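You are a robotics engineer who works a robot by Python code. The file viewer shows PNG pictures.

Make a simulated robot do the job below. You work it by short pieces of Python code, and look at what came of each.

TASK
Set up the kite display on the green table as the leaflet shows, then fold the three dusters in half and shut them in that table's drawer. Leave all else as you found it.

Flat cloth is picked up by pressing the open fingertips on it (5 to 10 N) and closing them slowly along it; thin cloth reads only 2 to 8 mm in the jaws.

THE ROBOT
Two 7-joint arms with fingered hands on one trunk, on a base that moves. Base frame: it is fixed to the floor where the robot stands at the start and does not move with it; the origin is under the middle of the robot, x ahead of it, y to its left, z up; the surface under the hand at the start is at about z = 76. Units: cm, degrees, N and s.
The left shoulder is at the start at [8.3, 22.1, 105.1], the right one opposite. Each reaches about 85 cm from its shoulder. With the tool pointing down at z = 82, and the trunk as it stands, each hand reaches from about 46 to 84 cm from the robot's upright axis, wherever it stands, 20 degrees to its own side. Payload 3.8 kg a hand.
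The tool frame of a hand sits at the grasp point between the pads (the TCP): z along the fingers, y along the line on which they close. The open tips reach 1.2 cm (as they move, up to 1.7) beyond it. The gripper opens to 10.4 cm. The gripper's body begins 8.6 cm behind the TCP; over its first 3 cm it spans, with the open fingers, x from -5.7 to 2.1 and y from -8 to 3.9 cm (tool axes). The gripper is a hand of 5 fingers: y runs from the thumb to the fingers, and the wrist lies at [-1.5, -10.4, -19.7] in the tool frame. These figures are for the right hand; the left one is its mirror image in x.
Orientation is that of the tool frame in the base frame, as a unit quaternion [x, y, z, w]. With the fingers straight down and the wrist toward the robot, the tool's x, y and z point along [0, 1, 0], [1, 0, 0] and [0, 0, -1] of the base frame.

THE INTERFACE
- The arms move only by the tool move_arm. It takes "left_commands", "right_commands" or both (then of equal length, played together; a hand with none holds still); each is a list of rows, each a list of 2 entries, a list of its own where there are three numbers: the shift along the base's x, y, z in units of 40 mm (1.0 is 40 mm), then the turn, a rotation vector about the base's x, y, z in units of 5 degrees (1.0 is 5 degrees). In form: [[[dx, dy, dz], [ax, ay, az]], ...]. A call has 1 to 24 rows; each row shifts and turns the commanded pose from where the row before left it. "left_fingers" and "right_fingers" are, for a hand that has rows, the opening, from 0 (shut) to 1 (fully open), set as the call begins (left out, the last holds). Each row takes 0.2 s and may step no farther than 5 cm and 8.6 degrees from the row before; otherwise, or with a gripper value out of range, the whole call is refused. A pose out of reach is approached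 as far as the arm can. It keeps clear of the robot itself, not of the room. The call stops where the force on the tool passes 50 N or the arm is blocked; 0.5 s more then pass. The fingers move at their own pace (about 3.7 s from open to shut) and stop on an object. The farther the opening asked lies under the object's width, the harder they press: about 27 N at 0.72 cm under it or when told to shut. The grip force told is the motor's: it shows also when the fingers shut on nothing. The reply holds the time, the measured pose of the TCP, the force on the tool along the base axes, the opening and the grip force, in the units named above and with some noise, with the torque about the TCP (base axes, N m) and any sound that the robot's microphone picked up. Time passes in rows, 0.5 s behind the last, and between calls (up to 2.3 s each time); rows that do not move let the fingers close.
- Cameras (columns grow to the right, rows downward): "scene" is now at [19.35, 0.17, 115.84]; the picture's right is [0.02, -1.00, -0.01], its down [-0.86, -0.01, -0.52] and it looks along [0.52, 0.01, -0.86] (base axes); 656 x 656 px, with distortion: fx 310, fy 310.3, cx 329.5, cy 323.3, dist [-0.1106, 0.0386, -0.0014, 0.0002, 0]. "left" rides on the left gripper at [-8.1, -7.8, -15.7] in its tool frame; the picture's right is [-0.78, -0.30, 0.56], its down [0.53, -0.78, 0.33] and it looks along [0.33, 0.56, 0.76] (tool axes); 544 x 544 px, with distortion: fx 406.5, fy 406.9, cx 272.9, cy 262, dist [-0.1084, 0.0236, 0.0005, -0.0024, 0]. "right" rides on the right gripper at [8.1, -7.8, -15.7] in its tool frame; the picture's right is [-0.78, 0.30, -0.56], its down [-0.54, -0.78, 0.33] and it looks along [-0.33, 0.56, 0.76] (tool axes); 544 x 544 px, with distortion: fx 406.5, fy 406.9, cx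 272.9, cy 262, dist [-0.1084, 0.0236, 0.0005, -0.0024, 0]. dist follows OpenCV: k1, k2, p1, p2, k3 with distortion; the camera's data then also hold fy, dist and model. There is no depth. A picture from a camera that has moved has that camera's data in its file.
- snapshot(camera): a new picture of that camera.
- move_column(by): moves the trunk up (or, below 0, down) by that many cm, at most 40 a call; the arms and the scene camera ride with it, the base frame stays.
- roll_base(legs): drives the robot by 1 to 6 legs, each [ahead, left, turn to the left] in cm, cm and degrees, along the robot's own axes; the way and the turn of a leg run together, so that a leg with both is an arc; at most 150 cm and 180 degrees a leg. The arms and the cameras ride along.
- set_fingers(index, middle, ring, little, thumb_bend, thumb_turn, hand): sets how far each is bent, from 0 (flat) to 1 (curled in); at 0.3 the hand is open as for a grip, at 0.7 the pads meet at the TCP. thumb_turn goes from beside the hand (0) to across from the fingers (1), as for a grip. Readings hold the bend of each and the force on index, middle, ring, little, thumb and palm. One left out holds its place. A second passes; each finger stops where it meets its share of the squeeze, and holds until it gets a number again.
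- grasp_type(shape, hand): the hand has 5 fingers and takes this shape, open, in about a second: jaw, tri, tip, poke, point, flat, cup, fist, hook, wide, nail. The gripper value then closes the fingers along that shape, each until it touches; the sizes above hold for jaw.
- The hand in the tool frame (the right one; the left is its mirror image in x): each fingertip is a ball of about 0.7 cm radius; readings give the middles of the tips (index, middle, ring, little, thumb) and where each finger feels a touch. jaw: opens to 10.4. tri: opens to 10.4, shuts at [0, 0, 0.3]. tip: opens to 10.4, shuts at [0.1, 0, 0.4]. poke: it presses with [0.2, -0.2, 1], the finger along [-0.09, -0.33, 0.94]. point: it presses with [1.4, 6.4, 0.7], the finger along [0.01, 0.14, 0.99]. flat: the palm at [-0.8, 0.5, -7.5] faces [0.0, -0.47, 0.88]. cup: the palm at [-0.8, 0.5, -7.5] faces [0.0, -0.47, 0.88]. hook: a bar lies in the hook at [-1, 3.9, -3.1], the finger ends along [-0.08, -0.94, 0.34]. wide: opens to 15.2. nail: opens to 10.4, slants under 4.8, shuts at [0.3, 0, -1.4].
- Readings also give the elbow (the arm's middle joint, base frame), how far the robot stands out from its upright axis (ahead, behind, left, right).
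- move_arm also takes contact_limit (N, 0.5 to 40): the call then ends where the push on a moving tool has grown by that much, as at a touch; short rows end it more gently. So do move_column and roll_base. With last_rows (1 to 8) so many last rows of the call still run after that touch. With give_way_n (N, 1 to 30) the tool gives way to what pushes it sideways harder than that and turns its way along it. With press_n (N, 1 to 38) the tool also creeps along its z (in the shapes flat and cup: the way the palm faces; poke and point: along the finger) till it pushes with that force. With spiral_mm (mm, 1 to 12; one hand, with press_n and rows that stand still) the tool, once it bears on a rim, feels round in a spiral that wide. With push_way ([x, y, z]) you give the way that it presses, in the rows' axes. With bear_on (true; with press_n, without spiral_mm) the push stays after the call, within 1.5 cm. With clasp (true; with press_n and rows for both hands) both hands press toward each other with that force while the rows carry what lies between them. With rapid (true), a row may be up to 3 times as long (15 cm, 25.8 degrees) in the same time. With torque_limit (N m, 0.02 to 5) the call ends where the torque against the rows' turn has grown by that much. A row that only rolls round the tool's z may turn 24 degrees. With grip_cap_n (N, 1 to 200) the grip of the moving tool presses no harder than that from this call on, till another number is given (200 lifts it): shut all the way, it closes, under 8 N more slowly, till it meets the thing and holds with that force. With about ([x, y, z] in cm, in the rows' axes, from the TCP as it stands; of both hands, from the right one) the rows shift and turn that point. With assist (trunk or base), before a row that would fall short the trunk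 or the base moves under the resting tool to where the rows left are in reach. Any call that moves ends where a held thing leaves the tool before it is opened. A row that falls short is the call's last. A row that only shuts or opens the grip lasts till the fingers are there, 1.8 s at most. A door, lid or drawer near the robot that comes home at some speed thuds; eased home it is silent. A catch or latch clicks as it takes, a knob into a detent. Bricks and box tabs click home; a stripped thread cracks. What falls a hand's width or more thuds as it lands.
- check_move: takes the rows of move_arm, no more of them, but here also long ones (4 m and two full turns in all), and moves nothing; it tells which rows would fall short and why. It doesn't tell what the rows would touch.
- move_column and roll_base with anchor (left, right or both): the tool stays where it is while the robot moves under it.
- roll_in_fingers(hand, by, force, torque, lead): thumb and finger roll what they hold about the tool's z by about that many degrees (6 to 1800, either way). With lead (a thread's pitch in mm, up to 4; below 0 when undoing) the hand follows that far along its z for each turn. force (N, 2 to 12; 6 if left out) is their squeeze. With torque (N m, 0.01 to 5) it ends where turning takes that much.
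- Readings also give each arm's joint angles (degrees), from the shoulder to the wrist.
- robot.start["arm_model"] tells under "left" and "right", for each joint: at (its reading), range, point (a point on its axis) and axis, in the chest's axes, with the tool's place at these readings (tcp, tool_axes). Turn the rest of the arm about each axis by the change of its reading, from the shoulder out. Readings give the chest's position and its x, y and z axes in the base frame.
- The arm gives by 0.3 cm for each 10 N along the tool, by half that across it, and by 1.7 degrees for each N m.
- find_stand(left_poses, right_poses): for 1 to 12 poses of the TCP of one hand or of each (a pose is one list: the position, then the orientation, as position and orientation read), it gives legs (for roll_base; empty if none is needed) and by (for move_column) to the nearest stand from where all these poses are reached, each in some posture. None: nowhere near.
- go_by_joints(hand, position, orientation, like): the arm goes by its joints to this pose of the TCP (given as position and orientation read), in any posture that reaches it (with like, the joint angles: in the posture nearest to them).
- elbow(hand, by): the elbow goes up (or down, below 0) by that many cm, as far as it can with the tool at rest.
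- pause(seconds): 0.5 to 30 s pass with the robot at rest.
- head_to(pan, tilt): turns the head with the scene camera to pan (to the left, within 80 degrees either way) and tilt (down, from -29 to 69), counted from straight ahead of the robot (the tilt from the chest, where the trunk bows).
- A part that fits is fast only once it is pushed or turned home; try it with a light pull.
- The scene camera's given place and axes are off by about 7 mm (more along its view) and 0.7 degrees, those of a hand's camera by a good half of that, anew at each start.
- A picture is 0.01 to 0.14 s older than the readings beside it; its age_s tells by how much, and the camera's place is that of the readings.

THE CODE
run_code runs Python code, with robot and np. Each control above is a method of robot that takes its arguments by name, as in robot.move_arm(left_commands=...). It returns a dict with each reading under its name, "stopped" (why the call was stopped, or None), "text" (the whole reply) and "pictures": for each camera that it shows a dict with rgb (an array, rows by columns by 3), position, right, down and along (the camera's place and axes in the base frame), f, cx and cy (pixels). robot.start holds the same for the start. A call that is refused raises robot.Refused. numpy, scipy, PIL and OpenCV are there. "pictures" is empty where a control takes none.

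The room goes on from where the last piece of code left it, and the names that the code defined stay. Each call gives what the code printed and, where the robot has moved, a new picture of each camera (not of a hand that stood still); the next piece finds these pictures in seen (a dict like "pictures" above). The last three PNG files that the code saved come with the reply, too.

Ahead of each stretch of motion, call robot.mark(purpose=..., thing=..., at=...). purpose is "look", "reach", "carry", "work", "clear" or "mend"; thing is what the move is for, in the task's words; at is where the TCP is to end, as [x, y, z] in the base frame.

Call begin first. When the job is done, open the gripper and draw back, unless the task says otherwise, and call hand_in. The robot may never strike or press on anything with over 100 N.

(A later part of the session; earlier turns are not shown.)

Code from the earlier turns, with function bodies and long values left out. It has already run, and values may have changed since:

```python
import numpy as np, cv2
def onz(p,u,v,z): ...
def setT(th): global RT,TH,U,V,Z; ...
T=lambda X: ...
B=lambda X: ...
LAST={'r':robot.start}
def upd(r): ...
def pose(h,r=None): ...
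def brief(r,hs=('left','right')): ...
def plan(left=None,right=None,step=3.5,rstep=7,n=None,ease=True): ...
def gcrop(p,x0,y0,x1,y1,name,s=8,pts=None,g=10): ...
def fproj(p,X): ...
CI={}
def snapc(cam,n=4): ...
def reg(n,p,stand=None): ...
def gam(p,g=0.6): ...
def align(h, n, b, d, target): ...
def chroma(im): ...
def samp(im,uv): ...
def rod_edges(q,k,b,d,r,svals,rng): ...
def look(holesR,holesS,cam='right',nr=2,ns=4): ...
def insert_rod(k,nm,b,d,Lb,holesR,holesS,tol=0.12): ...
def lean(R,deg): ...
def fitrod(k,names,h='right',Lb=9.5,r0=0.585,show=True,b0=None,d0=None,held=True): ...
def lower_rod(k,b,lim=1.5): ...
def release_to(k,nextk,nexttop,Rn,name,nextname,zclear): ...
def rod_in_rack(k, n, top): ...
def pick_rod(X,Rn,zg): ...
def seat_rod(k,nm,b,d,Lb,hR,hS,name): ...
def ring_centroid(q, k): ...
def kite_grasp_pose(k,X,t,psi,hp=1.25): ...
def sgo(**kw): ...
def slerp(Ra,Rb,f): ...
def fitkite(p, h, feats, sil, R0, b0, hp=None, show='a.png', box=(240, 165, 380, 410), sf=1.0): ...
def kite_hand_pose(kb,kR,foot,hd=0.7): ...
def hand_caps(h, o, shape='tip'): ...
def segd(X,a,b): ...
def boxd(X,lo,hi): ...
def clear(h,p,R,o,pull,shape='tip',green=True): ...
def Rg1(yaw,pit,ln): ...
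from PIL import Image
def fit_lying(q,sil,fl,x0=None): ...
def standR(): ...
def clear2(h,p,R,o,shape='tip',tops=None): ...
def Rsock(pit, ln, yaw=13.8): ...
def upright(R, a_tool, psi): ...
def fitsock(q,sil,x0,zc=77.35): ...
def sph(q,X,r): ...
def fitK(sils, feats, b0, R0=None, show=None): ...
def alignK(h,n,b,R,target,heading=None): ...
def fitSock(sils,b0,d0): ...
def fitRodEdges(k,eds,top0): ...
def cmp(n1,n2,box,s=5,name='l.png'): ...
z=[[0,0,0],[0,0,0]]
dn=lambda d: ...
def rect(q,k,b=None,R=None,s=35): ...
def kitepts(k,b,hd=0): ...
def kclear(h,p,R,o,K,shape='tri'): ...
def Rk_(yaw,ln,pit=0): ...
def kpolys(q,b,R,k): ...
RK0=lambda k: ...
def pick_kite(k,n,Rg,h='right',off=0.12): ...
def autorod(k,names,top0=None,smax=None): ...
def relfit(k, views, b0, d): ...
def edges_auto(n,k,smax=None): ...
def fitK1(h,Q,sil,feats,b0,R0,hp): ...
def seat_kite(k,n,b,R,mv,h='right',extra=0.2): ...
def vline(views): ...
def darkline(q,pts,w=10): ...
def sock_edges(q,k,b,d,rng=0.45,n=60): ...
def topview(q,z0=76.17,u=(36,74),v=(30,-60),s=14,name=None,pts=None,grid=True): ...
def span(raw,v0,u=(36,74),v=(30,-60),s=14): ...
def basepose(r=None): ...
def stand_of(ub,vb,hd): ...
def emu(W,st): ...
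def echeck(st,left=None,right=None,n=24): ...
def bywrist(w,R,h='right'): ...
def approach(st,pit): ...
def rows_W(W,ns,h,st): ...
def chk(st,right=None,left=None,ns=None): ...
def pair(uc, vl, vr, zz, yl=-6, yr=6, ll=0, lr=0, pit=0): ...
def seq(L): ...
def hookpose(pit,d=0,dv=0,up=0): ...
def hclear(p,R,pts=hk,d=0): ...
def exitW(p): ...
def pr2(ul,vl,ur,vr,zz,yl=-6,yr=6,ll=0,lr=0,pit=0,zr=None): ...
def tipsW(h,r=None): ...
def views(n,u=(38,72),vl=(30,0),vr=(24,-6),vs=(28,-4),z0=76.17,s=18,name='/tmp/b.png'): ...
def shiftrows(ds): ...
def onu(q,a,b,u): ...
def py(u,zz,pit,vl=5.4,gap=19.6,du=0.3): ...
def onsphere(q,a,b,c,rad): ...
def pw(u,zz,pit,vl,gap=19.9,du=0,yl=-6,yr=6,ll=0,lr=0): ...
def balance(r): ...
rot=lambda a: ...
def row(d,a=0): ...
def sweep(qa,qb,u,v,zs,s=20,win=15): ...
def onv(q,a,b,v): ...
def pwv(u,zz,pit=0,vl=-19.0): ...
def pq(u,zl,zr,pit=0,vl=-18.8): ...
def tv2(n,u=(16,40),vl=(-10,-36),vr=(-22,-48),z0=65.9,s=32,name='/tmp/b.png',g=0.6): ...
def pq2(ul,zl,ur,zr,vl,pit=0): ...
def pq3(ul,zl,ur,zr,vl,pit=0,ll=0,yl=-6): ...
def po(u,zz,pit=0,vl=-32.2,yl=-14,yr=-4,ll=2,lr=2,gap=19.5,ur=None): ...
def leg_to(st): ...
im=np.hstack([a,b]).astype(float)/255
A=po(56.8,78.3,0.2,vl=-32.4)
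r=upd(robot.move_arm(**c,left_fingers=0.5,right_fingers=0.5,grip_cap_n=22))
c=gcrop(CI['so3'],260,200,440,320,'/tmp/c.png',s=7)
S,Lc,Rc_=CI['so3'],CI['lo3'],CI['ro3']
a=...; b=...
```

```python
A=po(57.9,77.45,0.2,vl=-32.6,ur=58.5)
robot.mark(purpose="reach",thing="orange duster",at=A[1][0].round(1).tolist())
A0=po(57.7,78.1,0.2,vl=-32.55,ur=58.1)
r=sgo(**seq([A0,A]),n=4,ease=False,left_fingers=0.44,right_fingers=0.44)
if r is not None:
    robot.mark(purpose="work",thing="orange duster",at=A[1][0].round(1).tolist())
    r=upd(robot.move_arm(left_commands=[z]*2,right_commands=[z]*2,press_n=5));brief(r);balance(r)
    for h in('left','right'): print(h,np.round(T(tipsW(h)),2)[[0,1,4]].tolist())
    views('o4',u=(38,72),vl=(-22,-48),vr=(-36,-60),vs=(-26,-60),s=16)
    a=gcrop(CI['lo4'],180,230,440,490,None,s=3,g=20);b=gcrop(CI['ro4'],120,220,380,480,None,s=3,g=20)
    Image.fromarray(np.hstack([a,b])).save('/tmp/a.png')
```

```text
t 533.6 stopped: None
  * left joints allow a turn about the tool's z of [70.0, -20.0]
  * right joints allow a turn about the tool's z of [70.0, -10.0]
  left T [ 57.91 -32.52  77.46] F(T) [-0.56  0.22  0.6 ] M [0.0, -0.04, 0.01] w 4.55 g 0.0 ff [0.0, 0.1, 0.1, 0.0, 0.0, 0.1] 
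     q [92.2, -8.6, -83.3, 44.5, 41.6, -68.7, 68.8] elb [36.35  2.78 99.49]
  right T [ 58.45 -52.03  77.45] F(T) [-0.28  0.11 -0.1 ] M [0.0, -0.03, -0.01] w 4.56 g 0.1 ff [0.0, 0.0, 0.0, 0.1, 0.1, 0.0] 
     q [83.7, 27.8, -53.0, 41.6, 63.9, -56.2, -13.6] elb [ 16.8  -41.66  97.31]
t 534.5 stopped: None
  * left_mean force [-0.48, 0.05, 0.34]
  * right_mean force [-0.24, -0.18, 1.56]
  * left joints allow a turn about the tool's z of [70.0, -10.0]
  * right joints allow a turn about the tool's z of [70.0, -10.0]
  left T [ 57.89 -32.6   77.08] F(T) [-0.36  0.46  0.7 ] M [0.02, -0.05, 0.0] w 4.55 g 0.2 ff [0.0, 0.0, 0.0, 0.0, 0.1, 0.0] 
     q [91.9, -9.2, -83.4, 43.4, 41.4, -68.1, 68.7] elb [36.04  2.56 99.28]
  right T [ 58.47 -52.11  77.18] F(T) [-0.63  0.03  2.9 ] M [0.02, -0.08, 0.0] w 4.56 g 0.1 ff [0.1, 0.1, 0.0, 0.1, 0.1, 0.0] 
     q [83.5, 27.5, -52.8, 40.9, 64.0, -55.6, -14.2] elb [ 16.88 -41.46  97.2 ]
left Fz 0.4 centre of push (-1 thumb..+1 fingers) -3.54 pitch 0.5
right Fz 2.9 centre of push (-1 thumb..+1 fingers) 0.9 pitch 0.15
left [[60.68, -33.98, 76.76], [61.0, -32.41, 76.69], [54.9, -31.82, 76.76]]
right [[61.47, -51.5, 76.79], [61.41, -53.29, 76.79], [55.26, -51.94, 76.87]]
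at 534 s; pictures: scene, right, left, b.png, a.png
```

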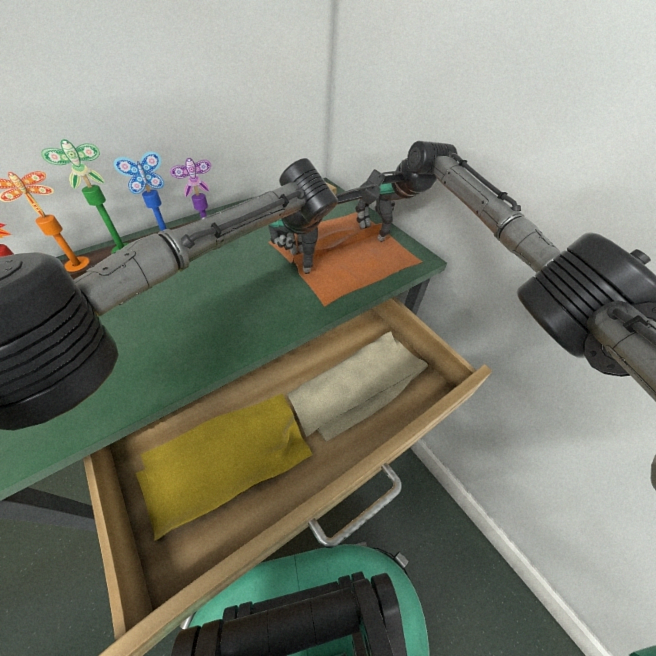

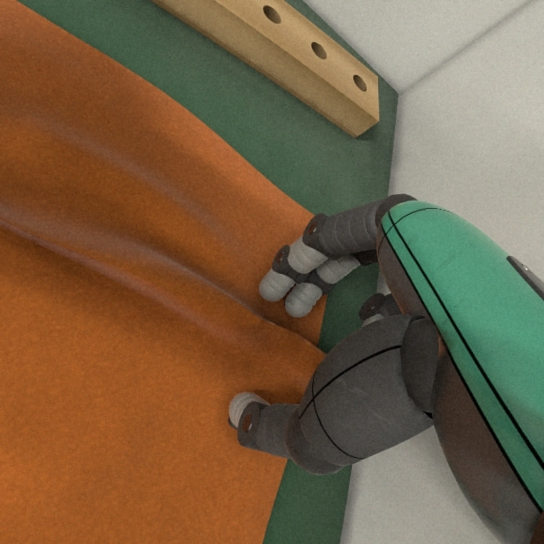

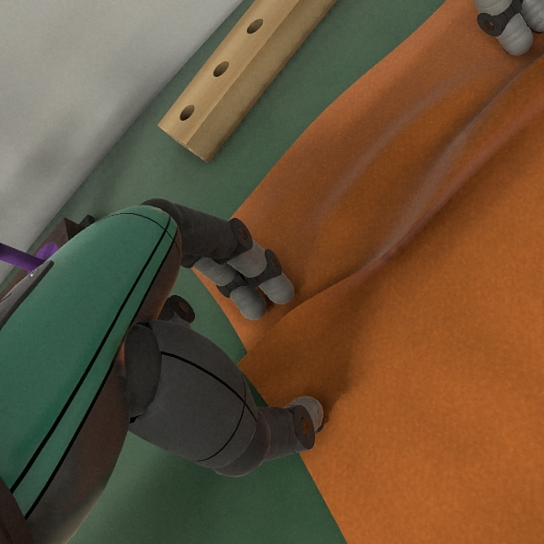

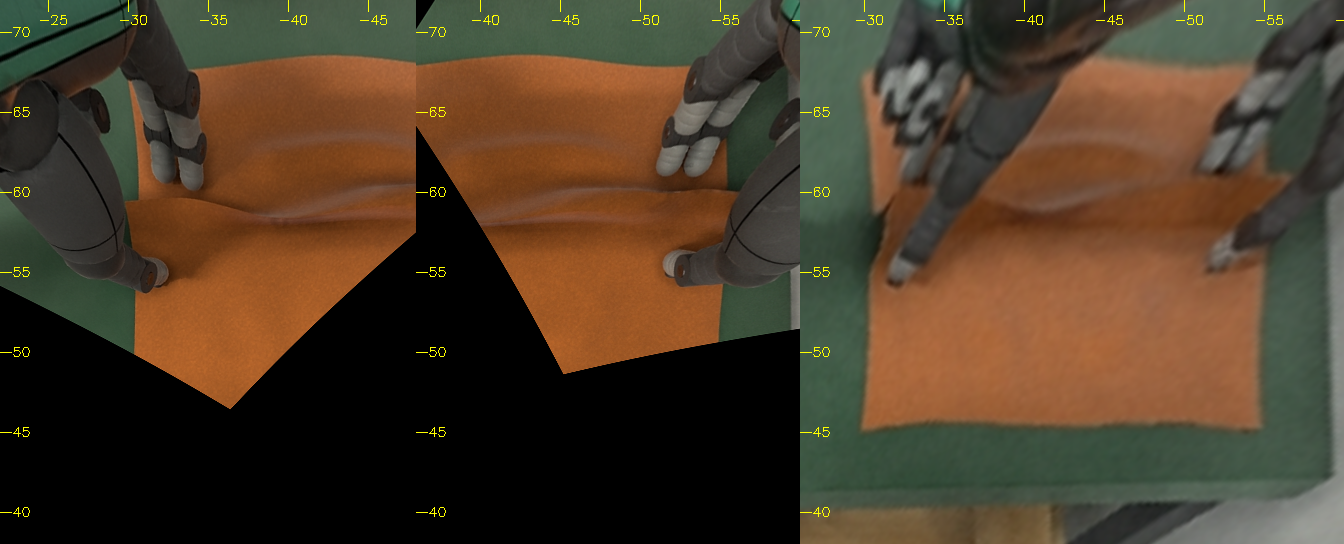

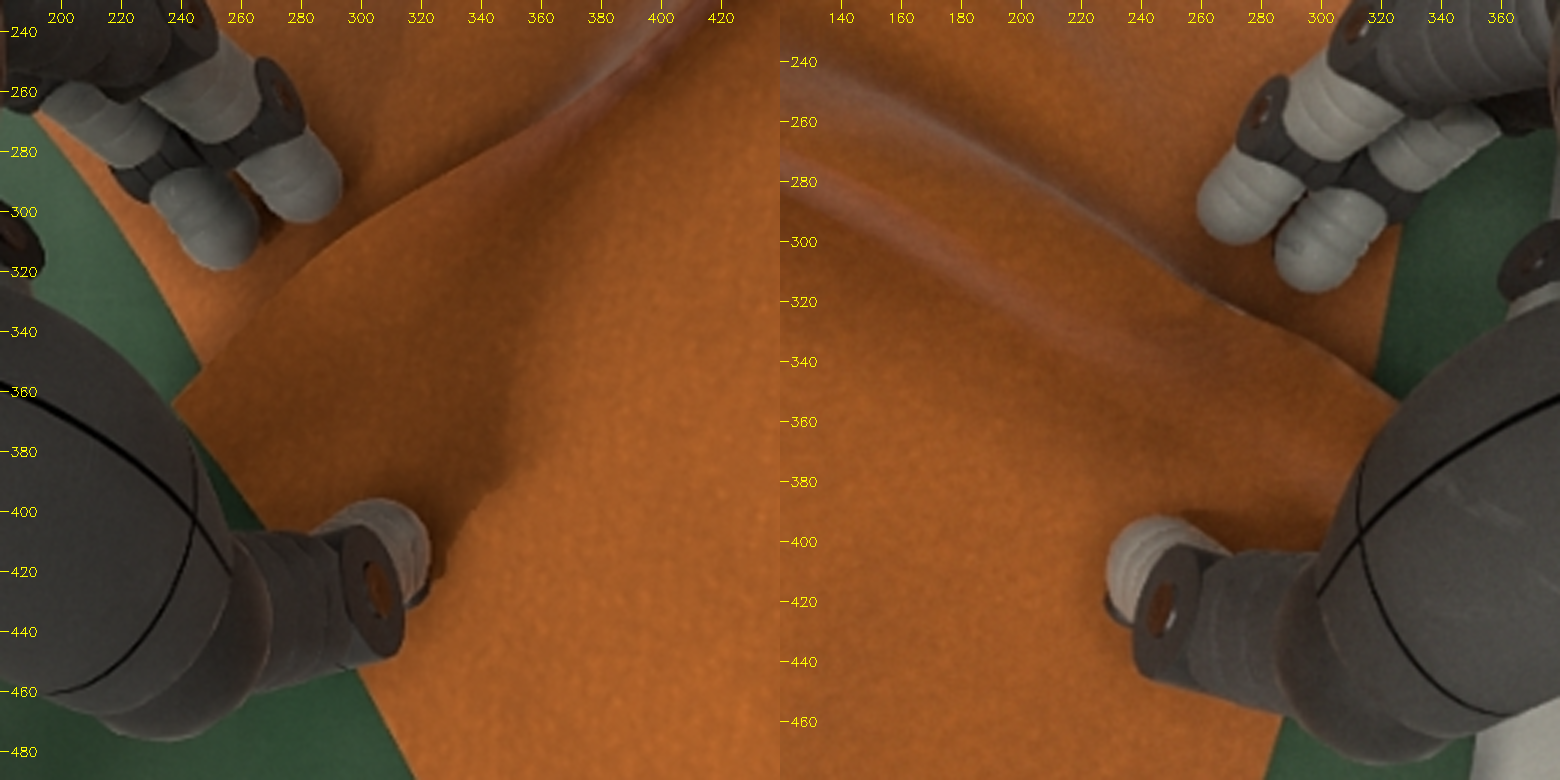

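```python
r=upd(robot.move_arm(left_commands=[z]*2,right_commands=[z]*2,press_n=5));balance(r)
r=upd(robot.move_arm(left_commands=[z]*5,right_commands=[z]*5,press_n=5,left_fingers=0,right_fingers=0,grip_cap_n=14));brief(r);print(r['left_fingertips'],r['right_fingertips'])
views('o5',u=(38,72),vl=(-22,-48),vr=(-36,-60),vs=(-26,-60),s=16)
a=gcrop(CI['lo5'],200,260,380,440,None,s=4,g=20);b=gcrop(CI['ro5'],170,260,350,440,None,s=4,g=20);Image.fromarray(np.hstack([a,b])).save('/tmp/a.png')
c=gcrop(CI['so5'],260,200,440,320,'/tmp/c.png',s=7)
```

```text
left Fz 3.5 centre of push (-1 thumb..+1 fingers) -1.74 pitch 0.41
right Fz 4.7 centre of push (-1 thumb..+1 fingers) 0.8 pitch 0.31
t 539.3 stopped: None
  * left_mean force [0.92, -1.17, 5.21]
  * right_mean force [-0.17, 1.52, 4.92]
  * left joints allow a turn about the tool's z of [70.0, -10.0]
  * right joints allow a turn about the tool's z of [70.0, -10.0]
  left T [ 57.88 -32.61  77.1 ] F(T) [ 0.3  -1.41  5.4 ] M [0.0, -0.04, 0.04] w 0.0 g 13.4 ff [0.0, 0.0, 0.1, 0.1, 0.1, 0.0] 
     q [91.7, -9.2, -83.2, 43.4, 41.2, -67.9, 68.7] elb [36.04  2.56 99.28]
  right T [ 58.51 -51.99  77.15] F(T) [0.66 1.14 4.9 ] M [-0.03, -0.05, 0.02] w 0.65 g 13.7 ff [0.0, 0.0, 0.1, 0.0, 0.1, 0.0] 
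     q [83.2, 27.6, -52.7, 41.3, 64.0, -55.3, -14.1] elb [ 16.73 -41.51  97.11]
[[-0.93, -0.2, 0.23], [0.77, -0.27, 0.3], [2.51, -0.48, -6.44], [3.72, -0.62, -7.02], [0.02, -1.59, 0.27]] [[0.79, 1.59, 0.25], [-0.87, -0.17, 0.24], [-2.46, -0.49, -6.53], [-3.71, -0.64, -7.02], [0.51, -0.41, -0.08]]
at 539 s; pictures: scene, right, left, b.png, a.png, c.png
```

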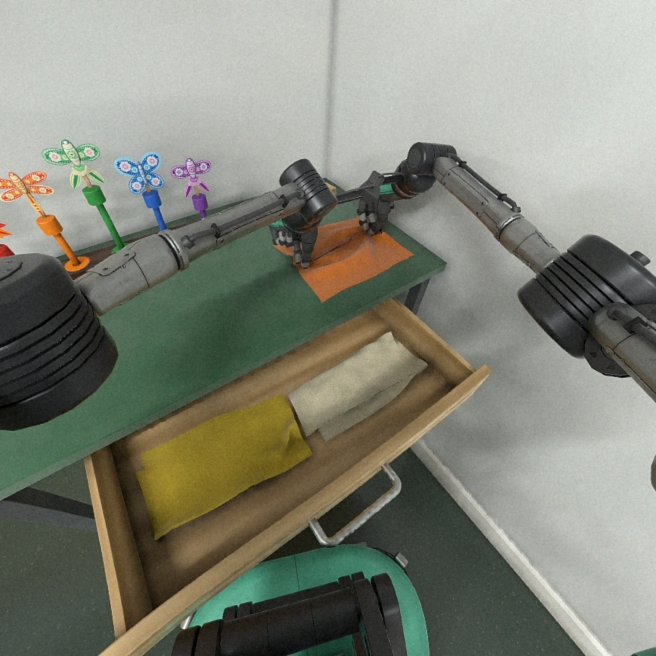

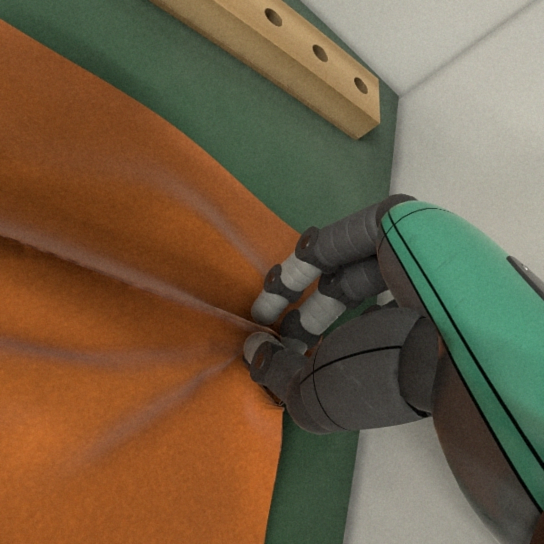

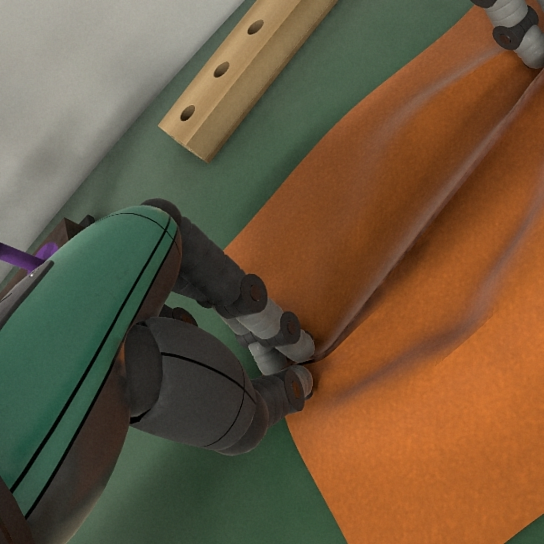

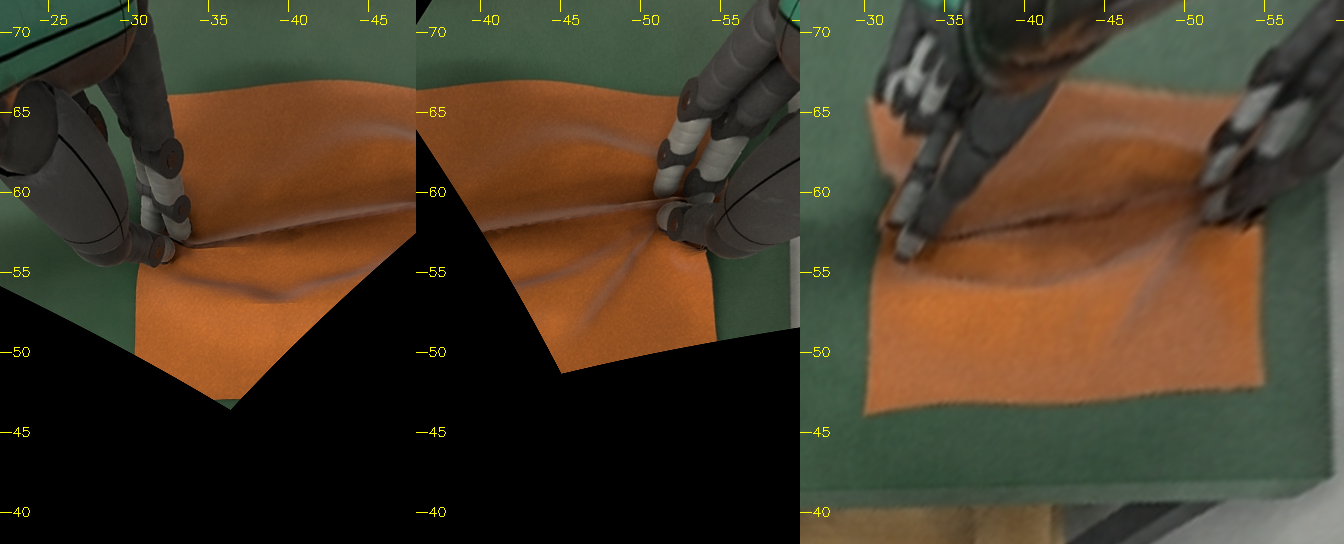

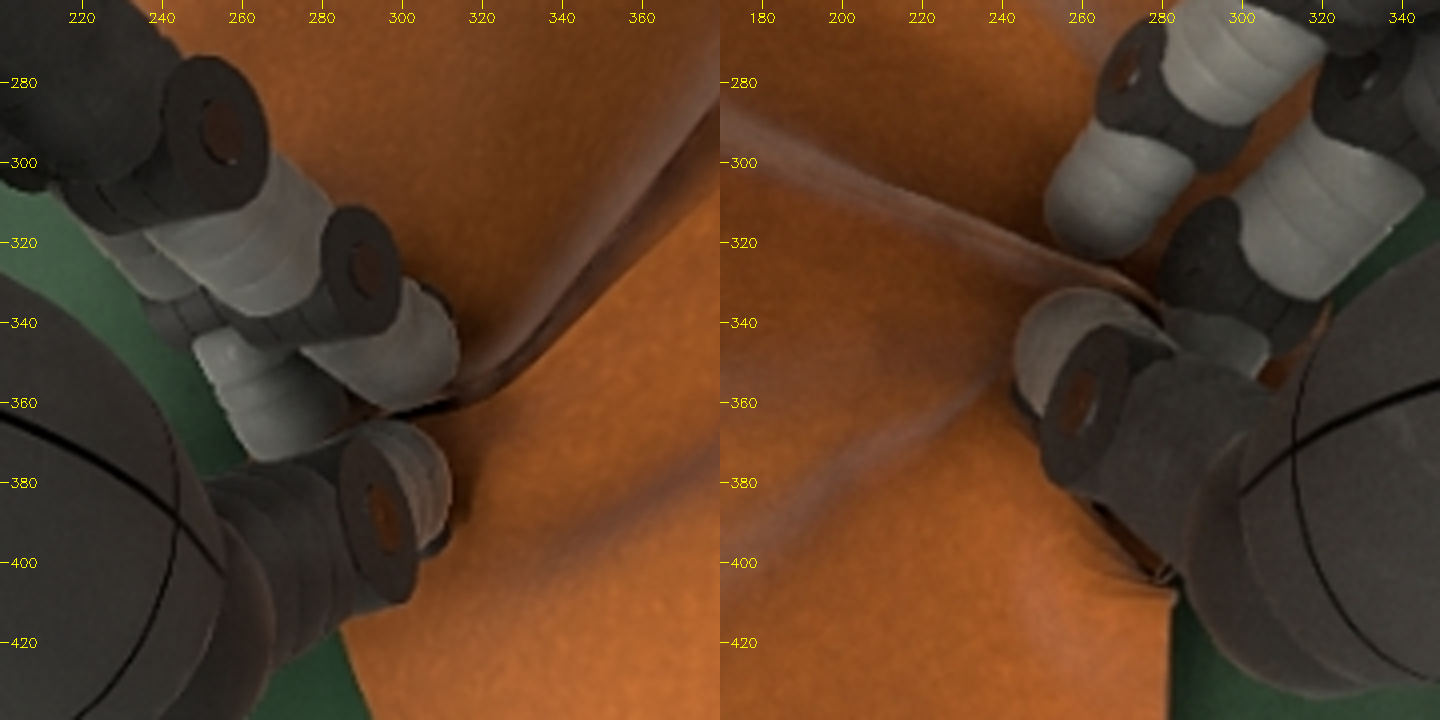

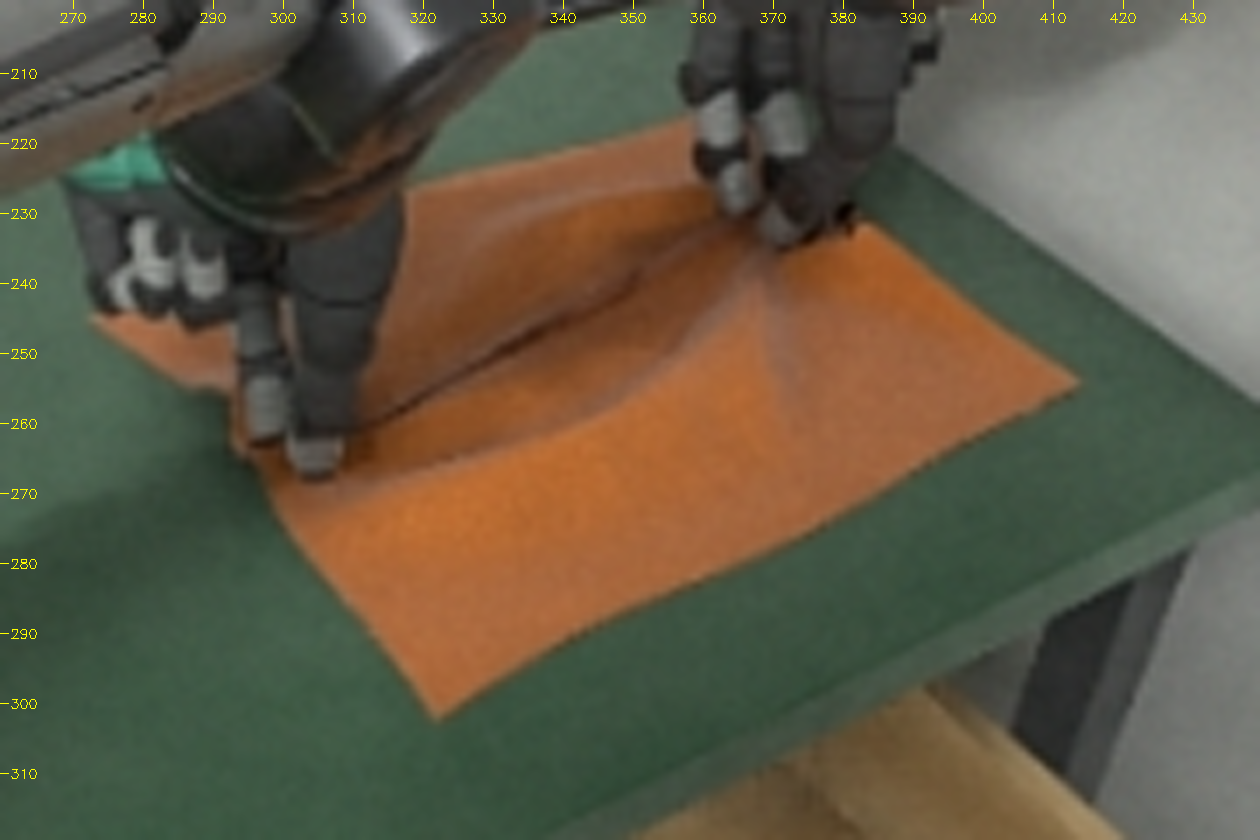

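```python
robot.mark(purpose='work',thing='orange duster',at=(pose('right')[0]+Z*12.5).round(1).tolist())
rows=shiftrows([Z*d for d in [.25,.25,.4,.6,.6,.4]])
r=upd(robot.move_arm(left_commands=rows,right_commands=rows));brief(r);print(r['left_fingertips'],r['right_fingertips'])
views('o6',u=(38,72),vl=(-22,-48),vr=(-36,-60),vs=(-26,-60),s=16)
a=gcrop(CI['lo6'],200,260,380,440,None,s=4,g=20);b=gcrop(CI['ro6'],170,260,350,440,None,s=4,g=20);Image.fromarray(np.hstack([a,b])).save('/tmp/a.png')
c=gcrop(CI['so6'],260,200,440,320,'/tmp/c.png',s=7)
```

```text
t 541.0 stopped: None
  * left joints allow a turn about the tool's z of [70.0, -20.0]
  * right joints allow a turn about the tool's z of [80.0, -10.0]
  left T [ 57.87 -32.63  79.21] F(T) [-0.29 -1.82  0.4 ] M [0.01, -0.06, 0.04] w 0.0 g 13.7 ff [0.0, 0.1, 0.0, 0.0, 0.0, 0.0] 
     q [95.3, -8.2, -85.8, 45.4, 45.6, -69.3, 69.4] elb [ 36.61   2.89 100.9 ]
  right T [ 58.51 -52.11  79.22] F(T) [-0.47  1.8  -0.3 ] M [0.01, 0.0, 0.02] w 0.53 g 14.2 ff [0.0, 0.1, 0.0, 0.1, 0.0, 0.0] 
     q [84.8, 28.3, -52.4, 42.9, 63.6, -57.9, -13.1] elb [ 16.69 -41.94  97.89]
[[-0.99, -0.16, 0.27], [0.77, -0.27, 0.3], [2.5, -0.47, -6.68], [3.72, -0.62, -7.02], [-0.11, -1.62, 0.28]] [[0.77, 1.51, 0.35], [-0.89, -0.45, 0.24], [-2.46, -0.49, -6.53], [-3.71, -0.64, -7.02], [0.48, -0.18, 0.04]]
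at 541 s; pictures: scene, right, left, b.png, a.png, c.png
```

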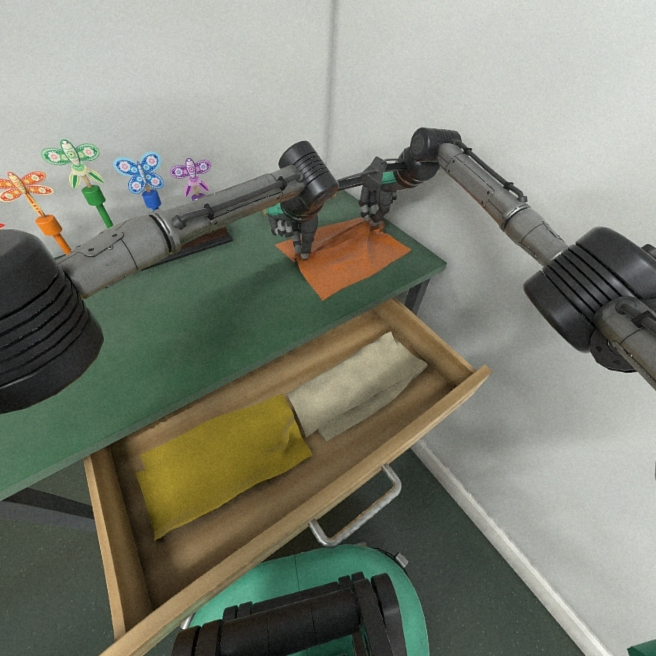

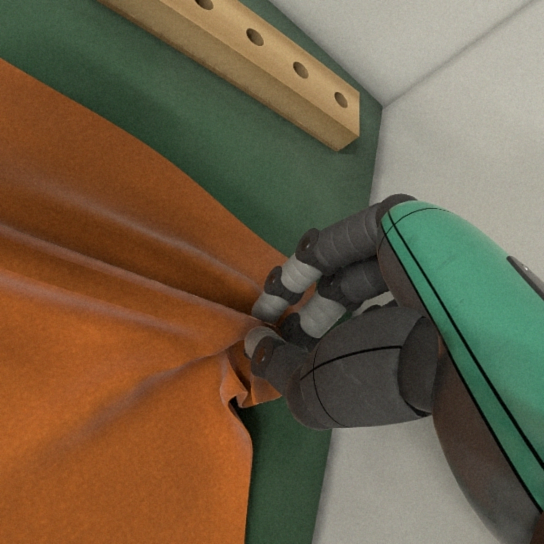

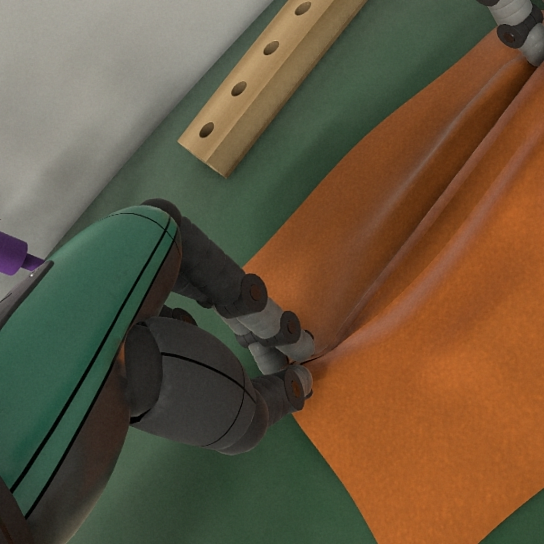

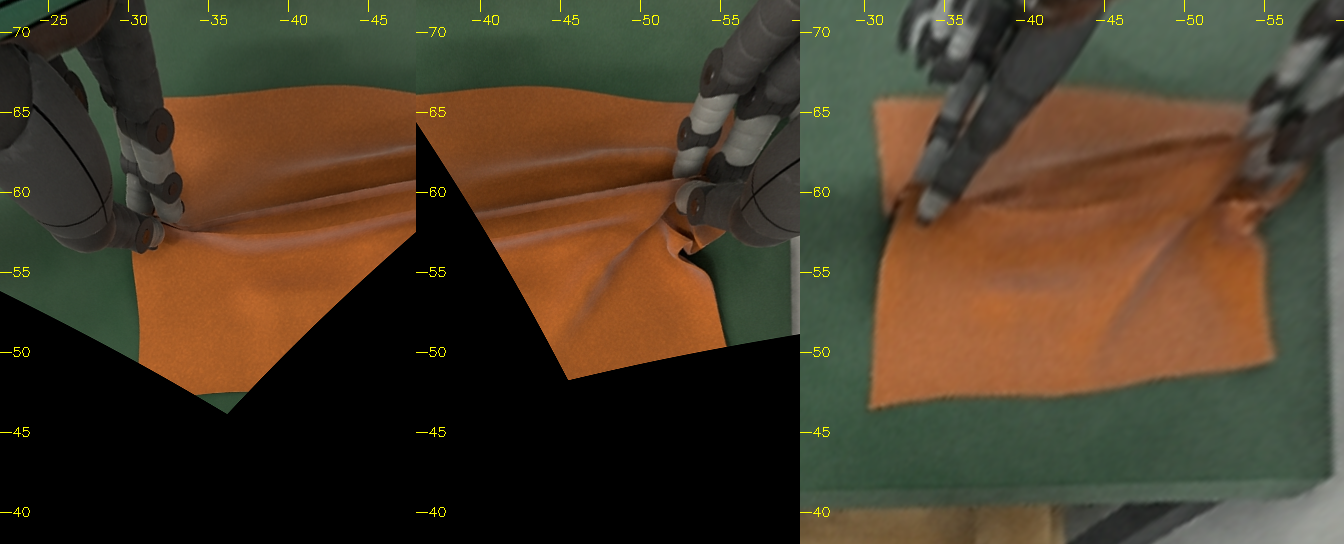

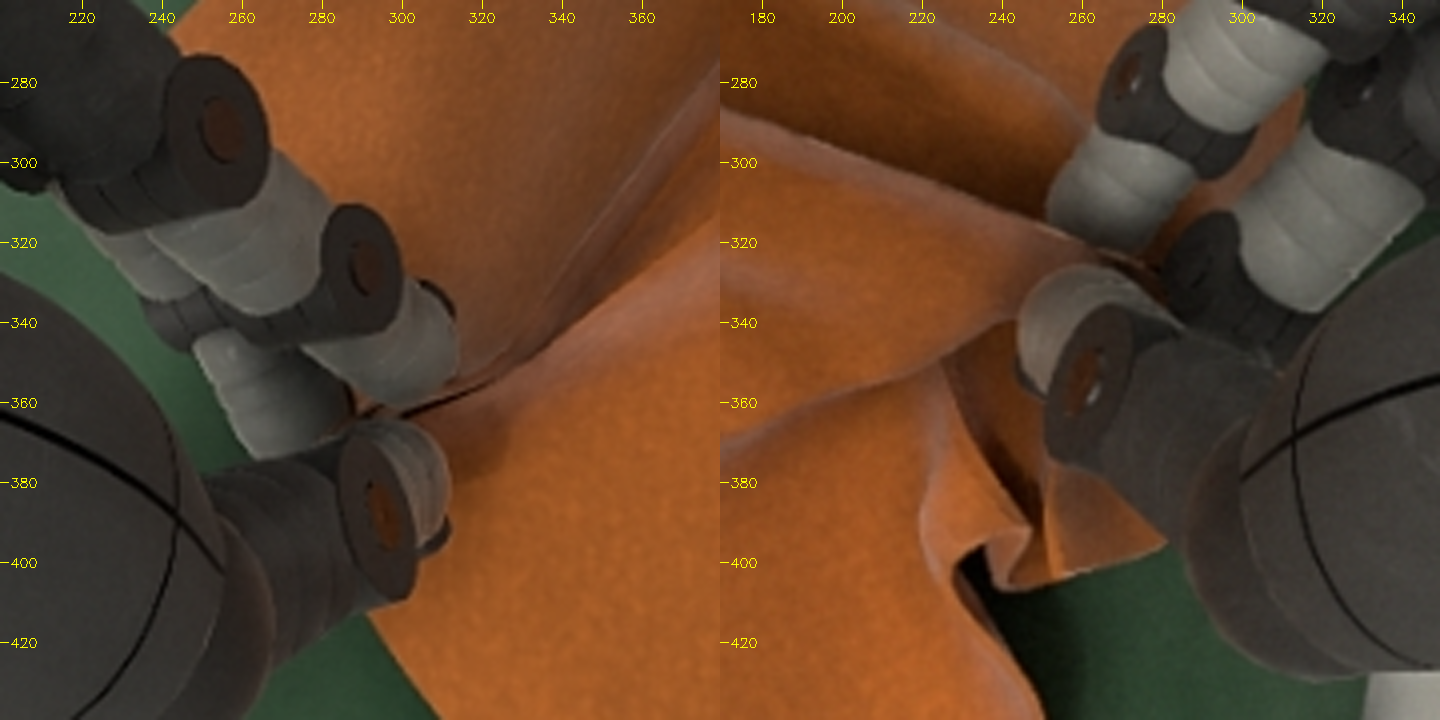

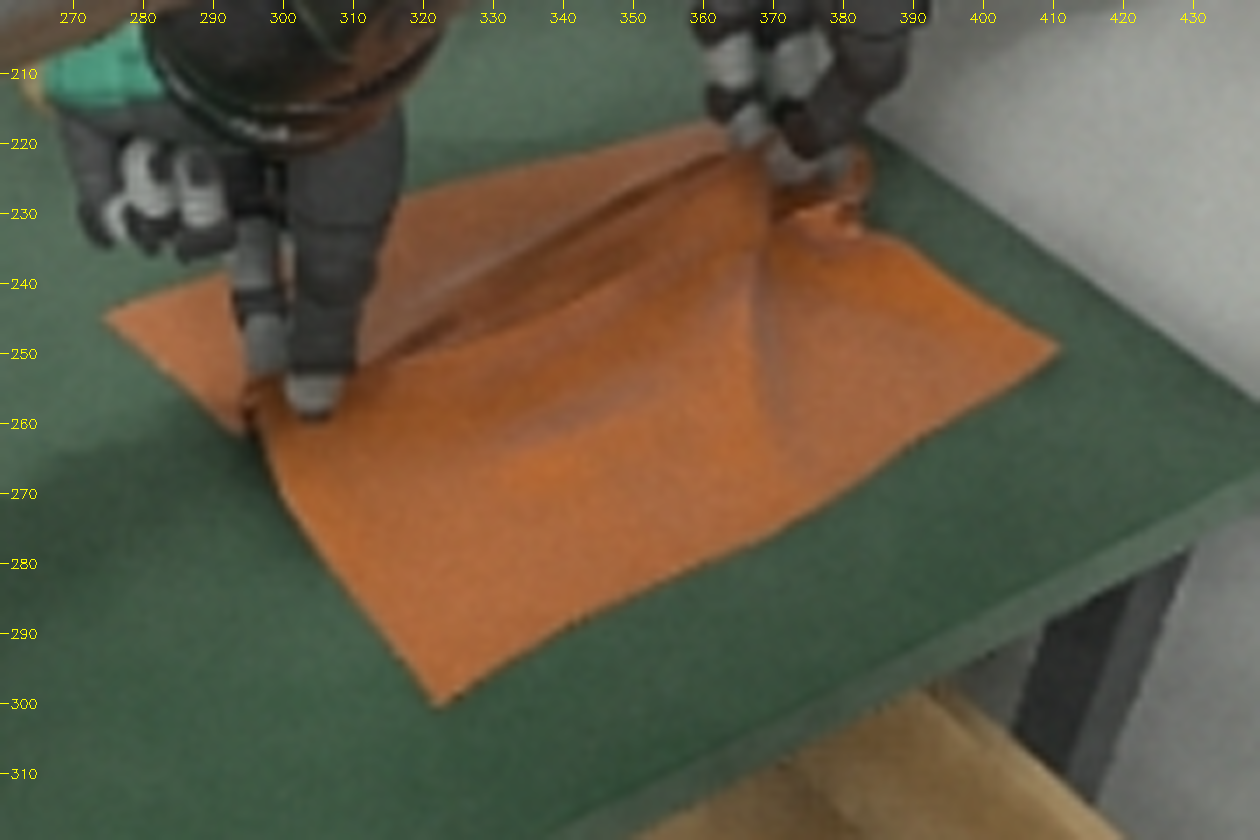

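```python
ims=[]
for h,k,x0 in(('left','lo6',250),('right','ro6',220)):
    p,R=pose(h);tp=np.array(LAST['r'][h+'_fingertips']);mid=(tp[0]+tp[4])/2
    pts=[p+R@np.array([mid[0],mid[1],zz]) for zz in(1,0,-1,-2)]+[p+R@tp[i] for i in(0,1,4)]
    uv=fproj(CI[k],np.array(pts));print(h,uv.round(0).tolist())
    im=gcrop(CI[k],x0,300,x0+100,400,None,s=8,pts=uv,g=20).astype(float)/255
    ims.append((np.clip(im**0.6*1.2-0.1,0,1)*255).astype(np.uint8))
Image.fromarray(np.hstack(ims)).save('/tmp/a.png')
```

```text
left [[307.0, 365.0], [296.0, 361.0], [285.0, 358.0], [272.0, 354.0], [302.0, 344.0], [273.0, 363.0], [297.0, 381.0]]
right [[255.0, 331.0], [267.0, 327.0], [279.0, 322.0], [292.0, 317.0], [266.0, 312.0], [282.0, 364.0], [263.0, 345.0]]
at 541 s; pictures: a.png
```

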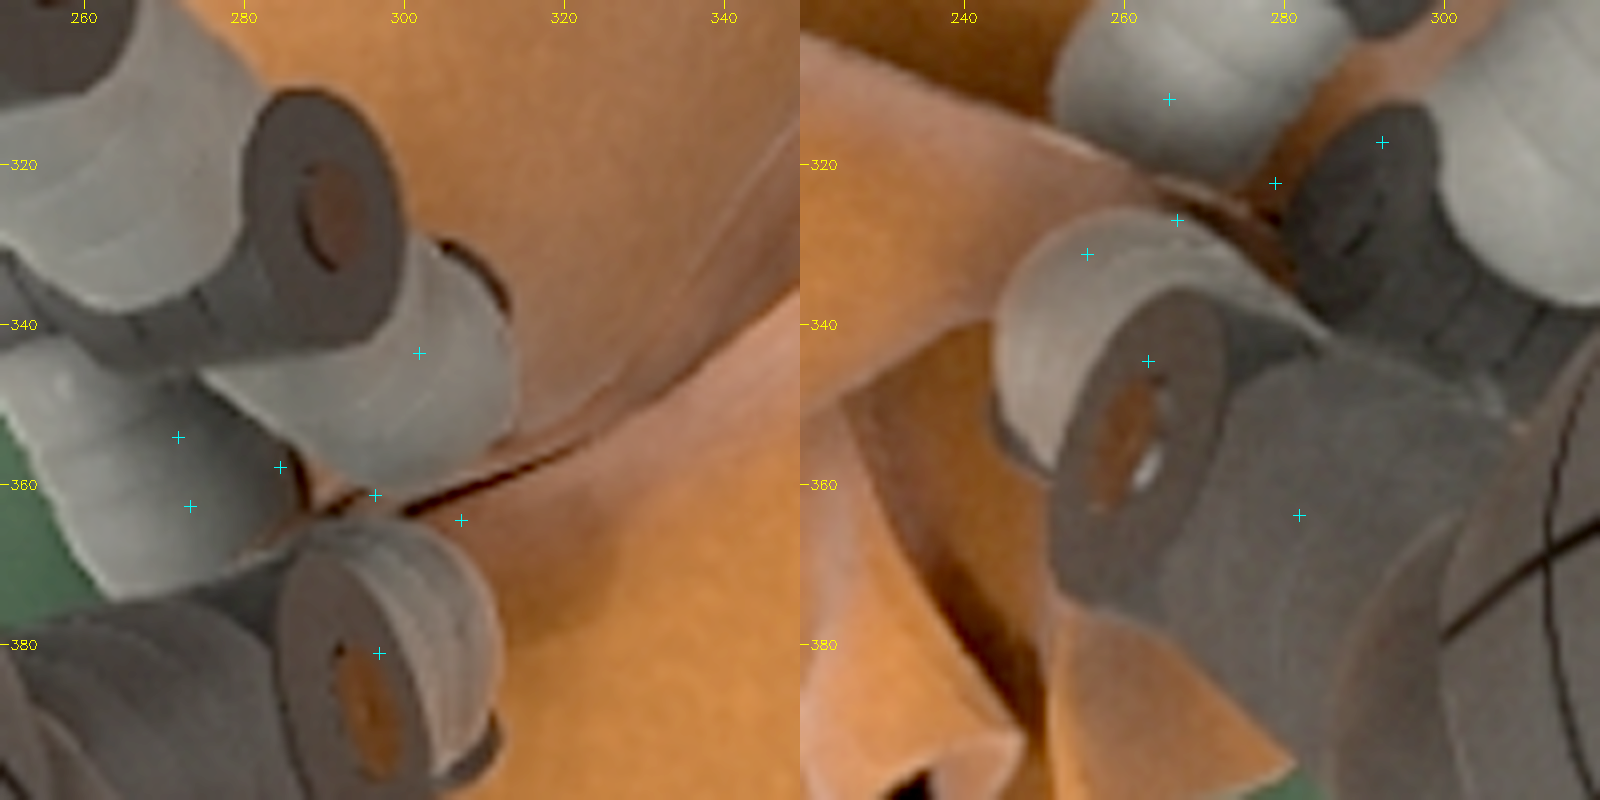

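```python
L1=po(58.0,81.0,0,vl=-32.8,ur=57.9,gap=19.15,ll=3.5)
L2=po(57.0,91.0,0,vl=-32.3,ur=55.6,gap=19.15,ll=4)
c=plan(**seq([L1,L2]),n=10)
print(np.round([np.linalg.norm(x[0])*4 for x in c['left_commands']],2))
t=robot.check_move(**c)['text'];print(t[:300])
if t.startswith('every'):
    robot.mark(purpose='work',thing='orange duster',at=L2[1][0].round(1).tolist())
    r=upd(robot.move_arm(**c));brief(r);print(r['left_fingertips'],r['right_fingertips'])
    for c_,k in (('scene','s'),('right','r'),('left','l')): reg(k+'o7',snapc(c_,2))
    a=gcrop(CI['lo7'],200,200,500,480,None,s=3,g=20);b=gcrop(CI['ro7'],60,200,360,480,None,s=3,g=20);Image.fromarray(np.hstack([a,b])).save('/tmp/a.png')
    gcrop(CI['so7'],270,150,450,290,'/tmp/c.png',s=7)
```

```text
[0.66 1.31 1.32 1.32 1.32 1.32 1.32 1.32 1.32 0.66]
every row is in reach
left fingertips at the last pose, as now bent (base frame): [[64.8, -10.1, 90.8], [64.6, -8.4, 90.7], [63.9, -6.3, 97.5], [63.6, -5.1, 97.8], [63.3, -9.5, 90.7]]
right fingertips at the last pose, as now bent (base frame): [[71.7, -26.3, 90.7], [70.4, -28.5, 90.9], [70.8, -29.8
t 543.6 stopped: None
  * left joints allow a turn about the tool's z of [80.0, -20.0]
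  * right joints allow a turn about the tool's z of [90.0, -30.0]
  left T [ 57.01 -32.23  91.03] F(T) [-0.65 -0.28  0.2 ] M [0.03, -0.09, 0.03] w 0.0 g 14.2 ff [0.0, 0.0, 0.0, 0.1, 0.1, 0.1] 
     q [108.1, -5.1, -84.7, 51.6, 56.9, -77.7, 68.3] elb [ 37.83   4.04 107.3 ]
  right T [ 55.54 -51.47  91.05] F(T) [-0.13  0.48 -0.2 ] M [-0.01, -0.01, 0.0] w 0.45 g 14.0 ff [0.0, 0.0, 0.1, 0.1, 0.0, 0.0] 
     q [90.4, 36.0, -49.4, 58.5, 63.6, -72.6, -6.1] elb [ 14.4  -44.78 101.01]
[[-0.99, -0.16, 0.27], [0.77, -0.27, 0.3], [2.5, -0.47, -6.68], [3.72, -0.62, -7.02], [0.01, -1.57, 0.25]] [[0.77, 1.51, 0.35], [-0.94, -0.6, 0.19], [-2.46, -0.49, -6.53], [-3.71, -0.64, -7.02], [0.64, -0.14, -0.11]]
at 547 s; pictures: scene, right, left, a.png, c.png
```

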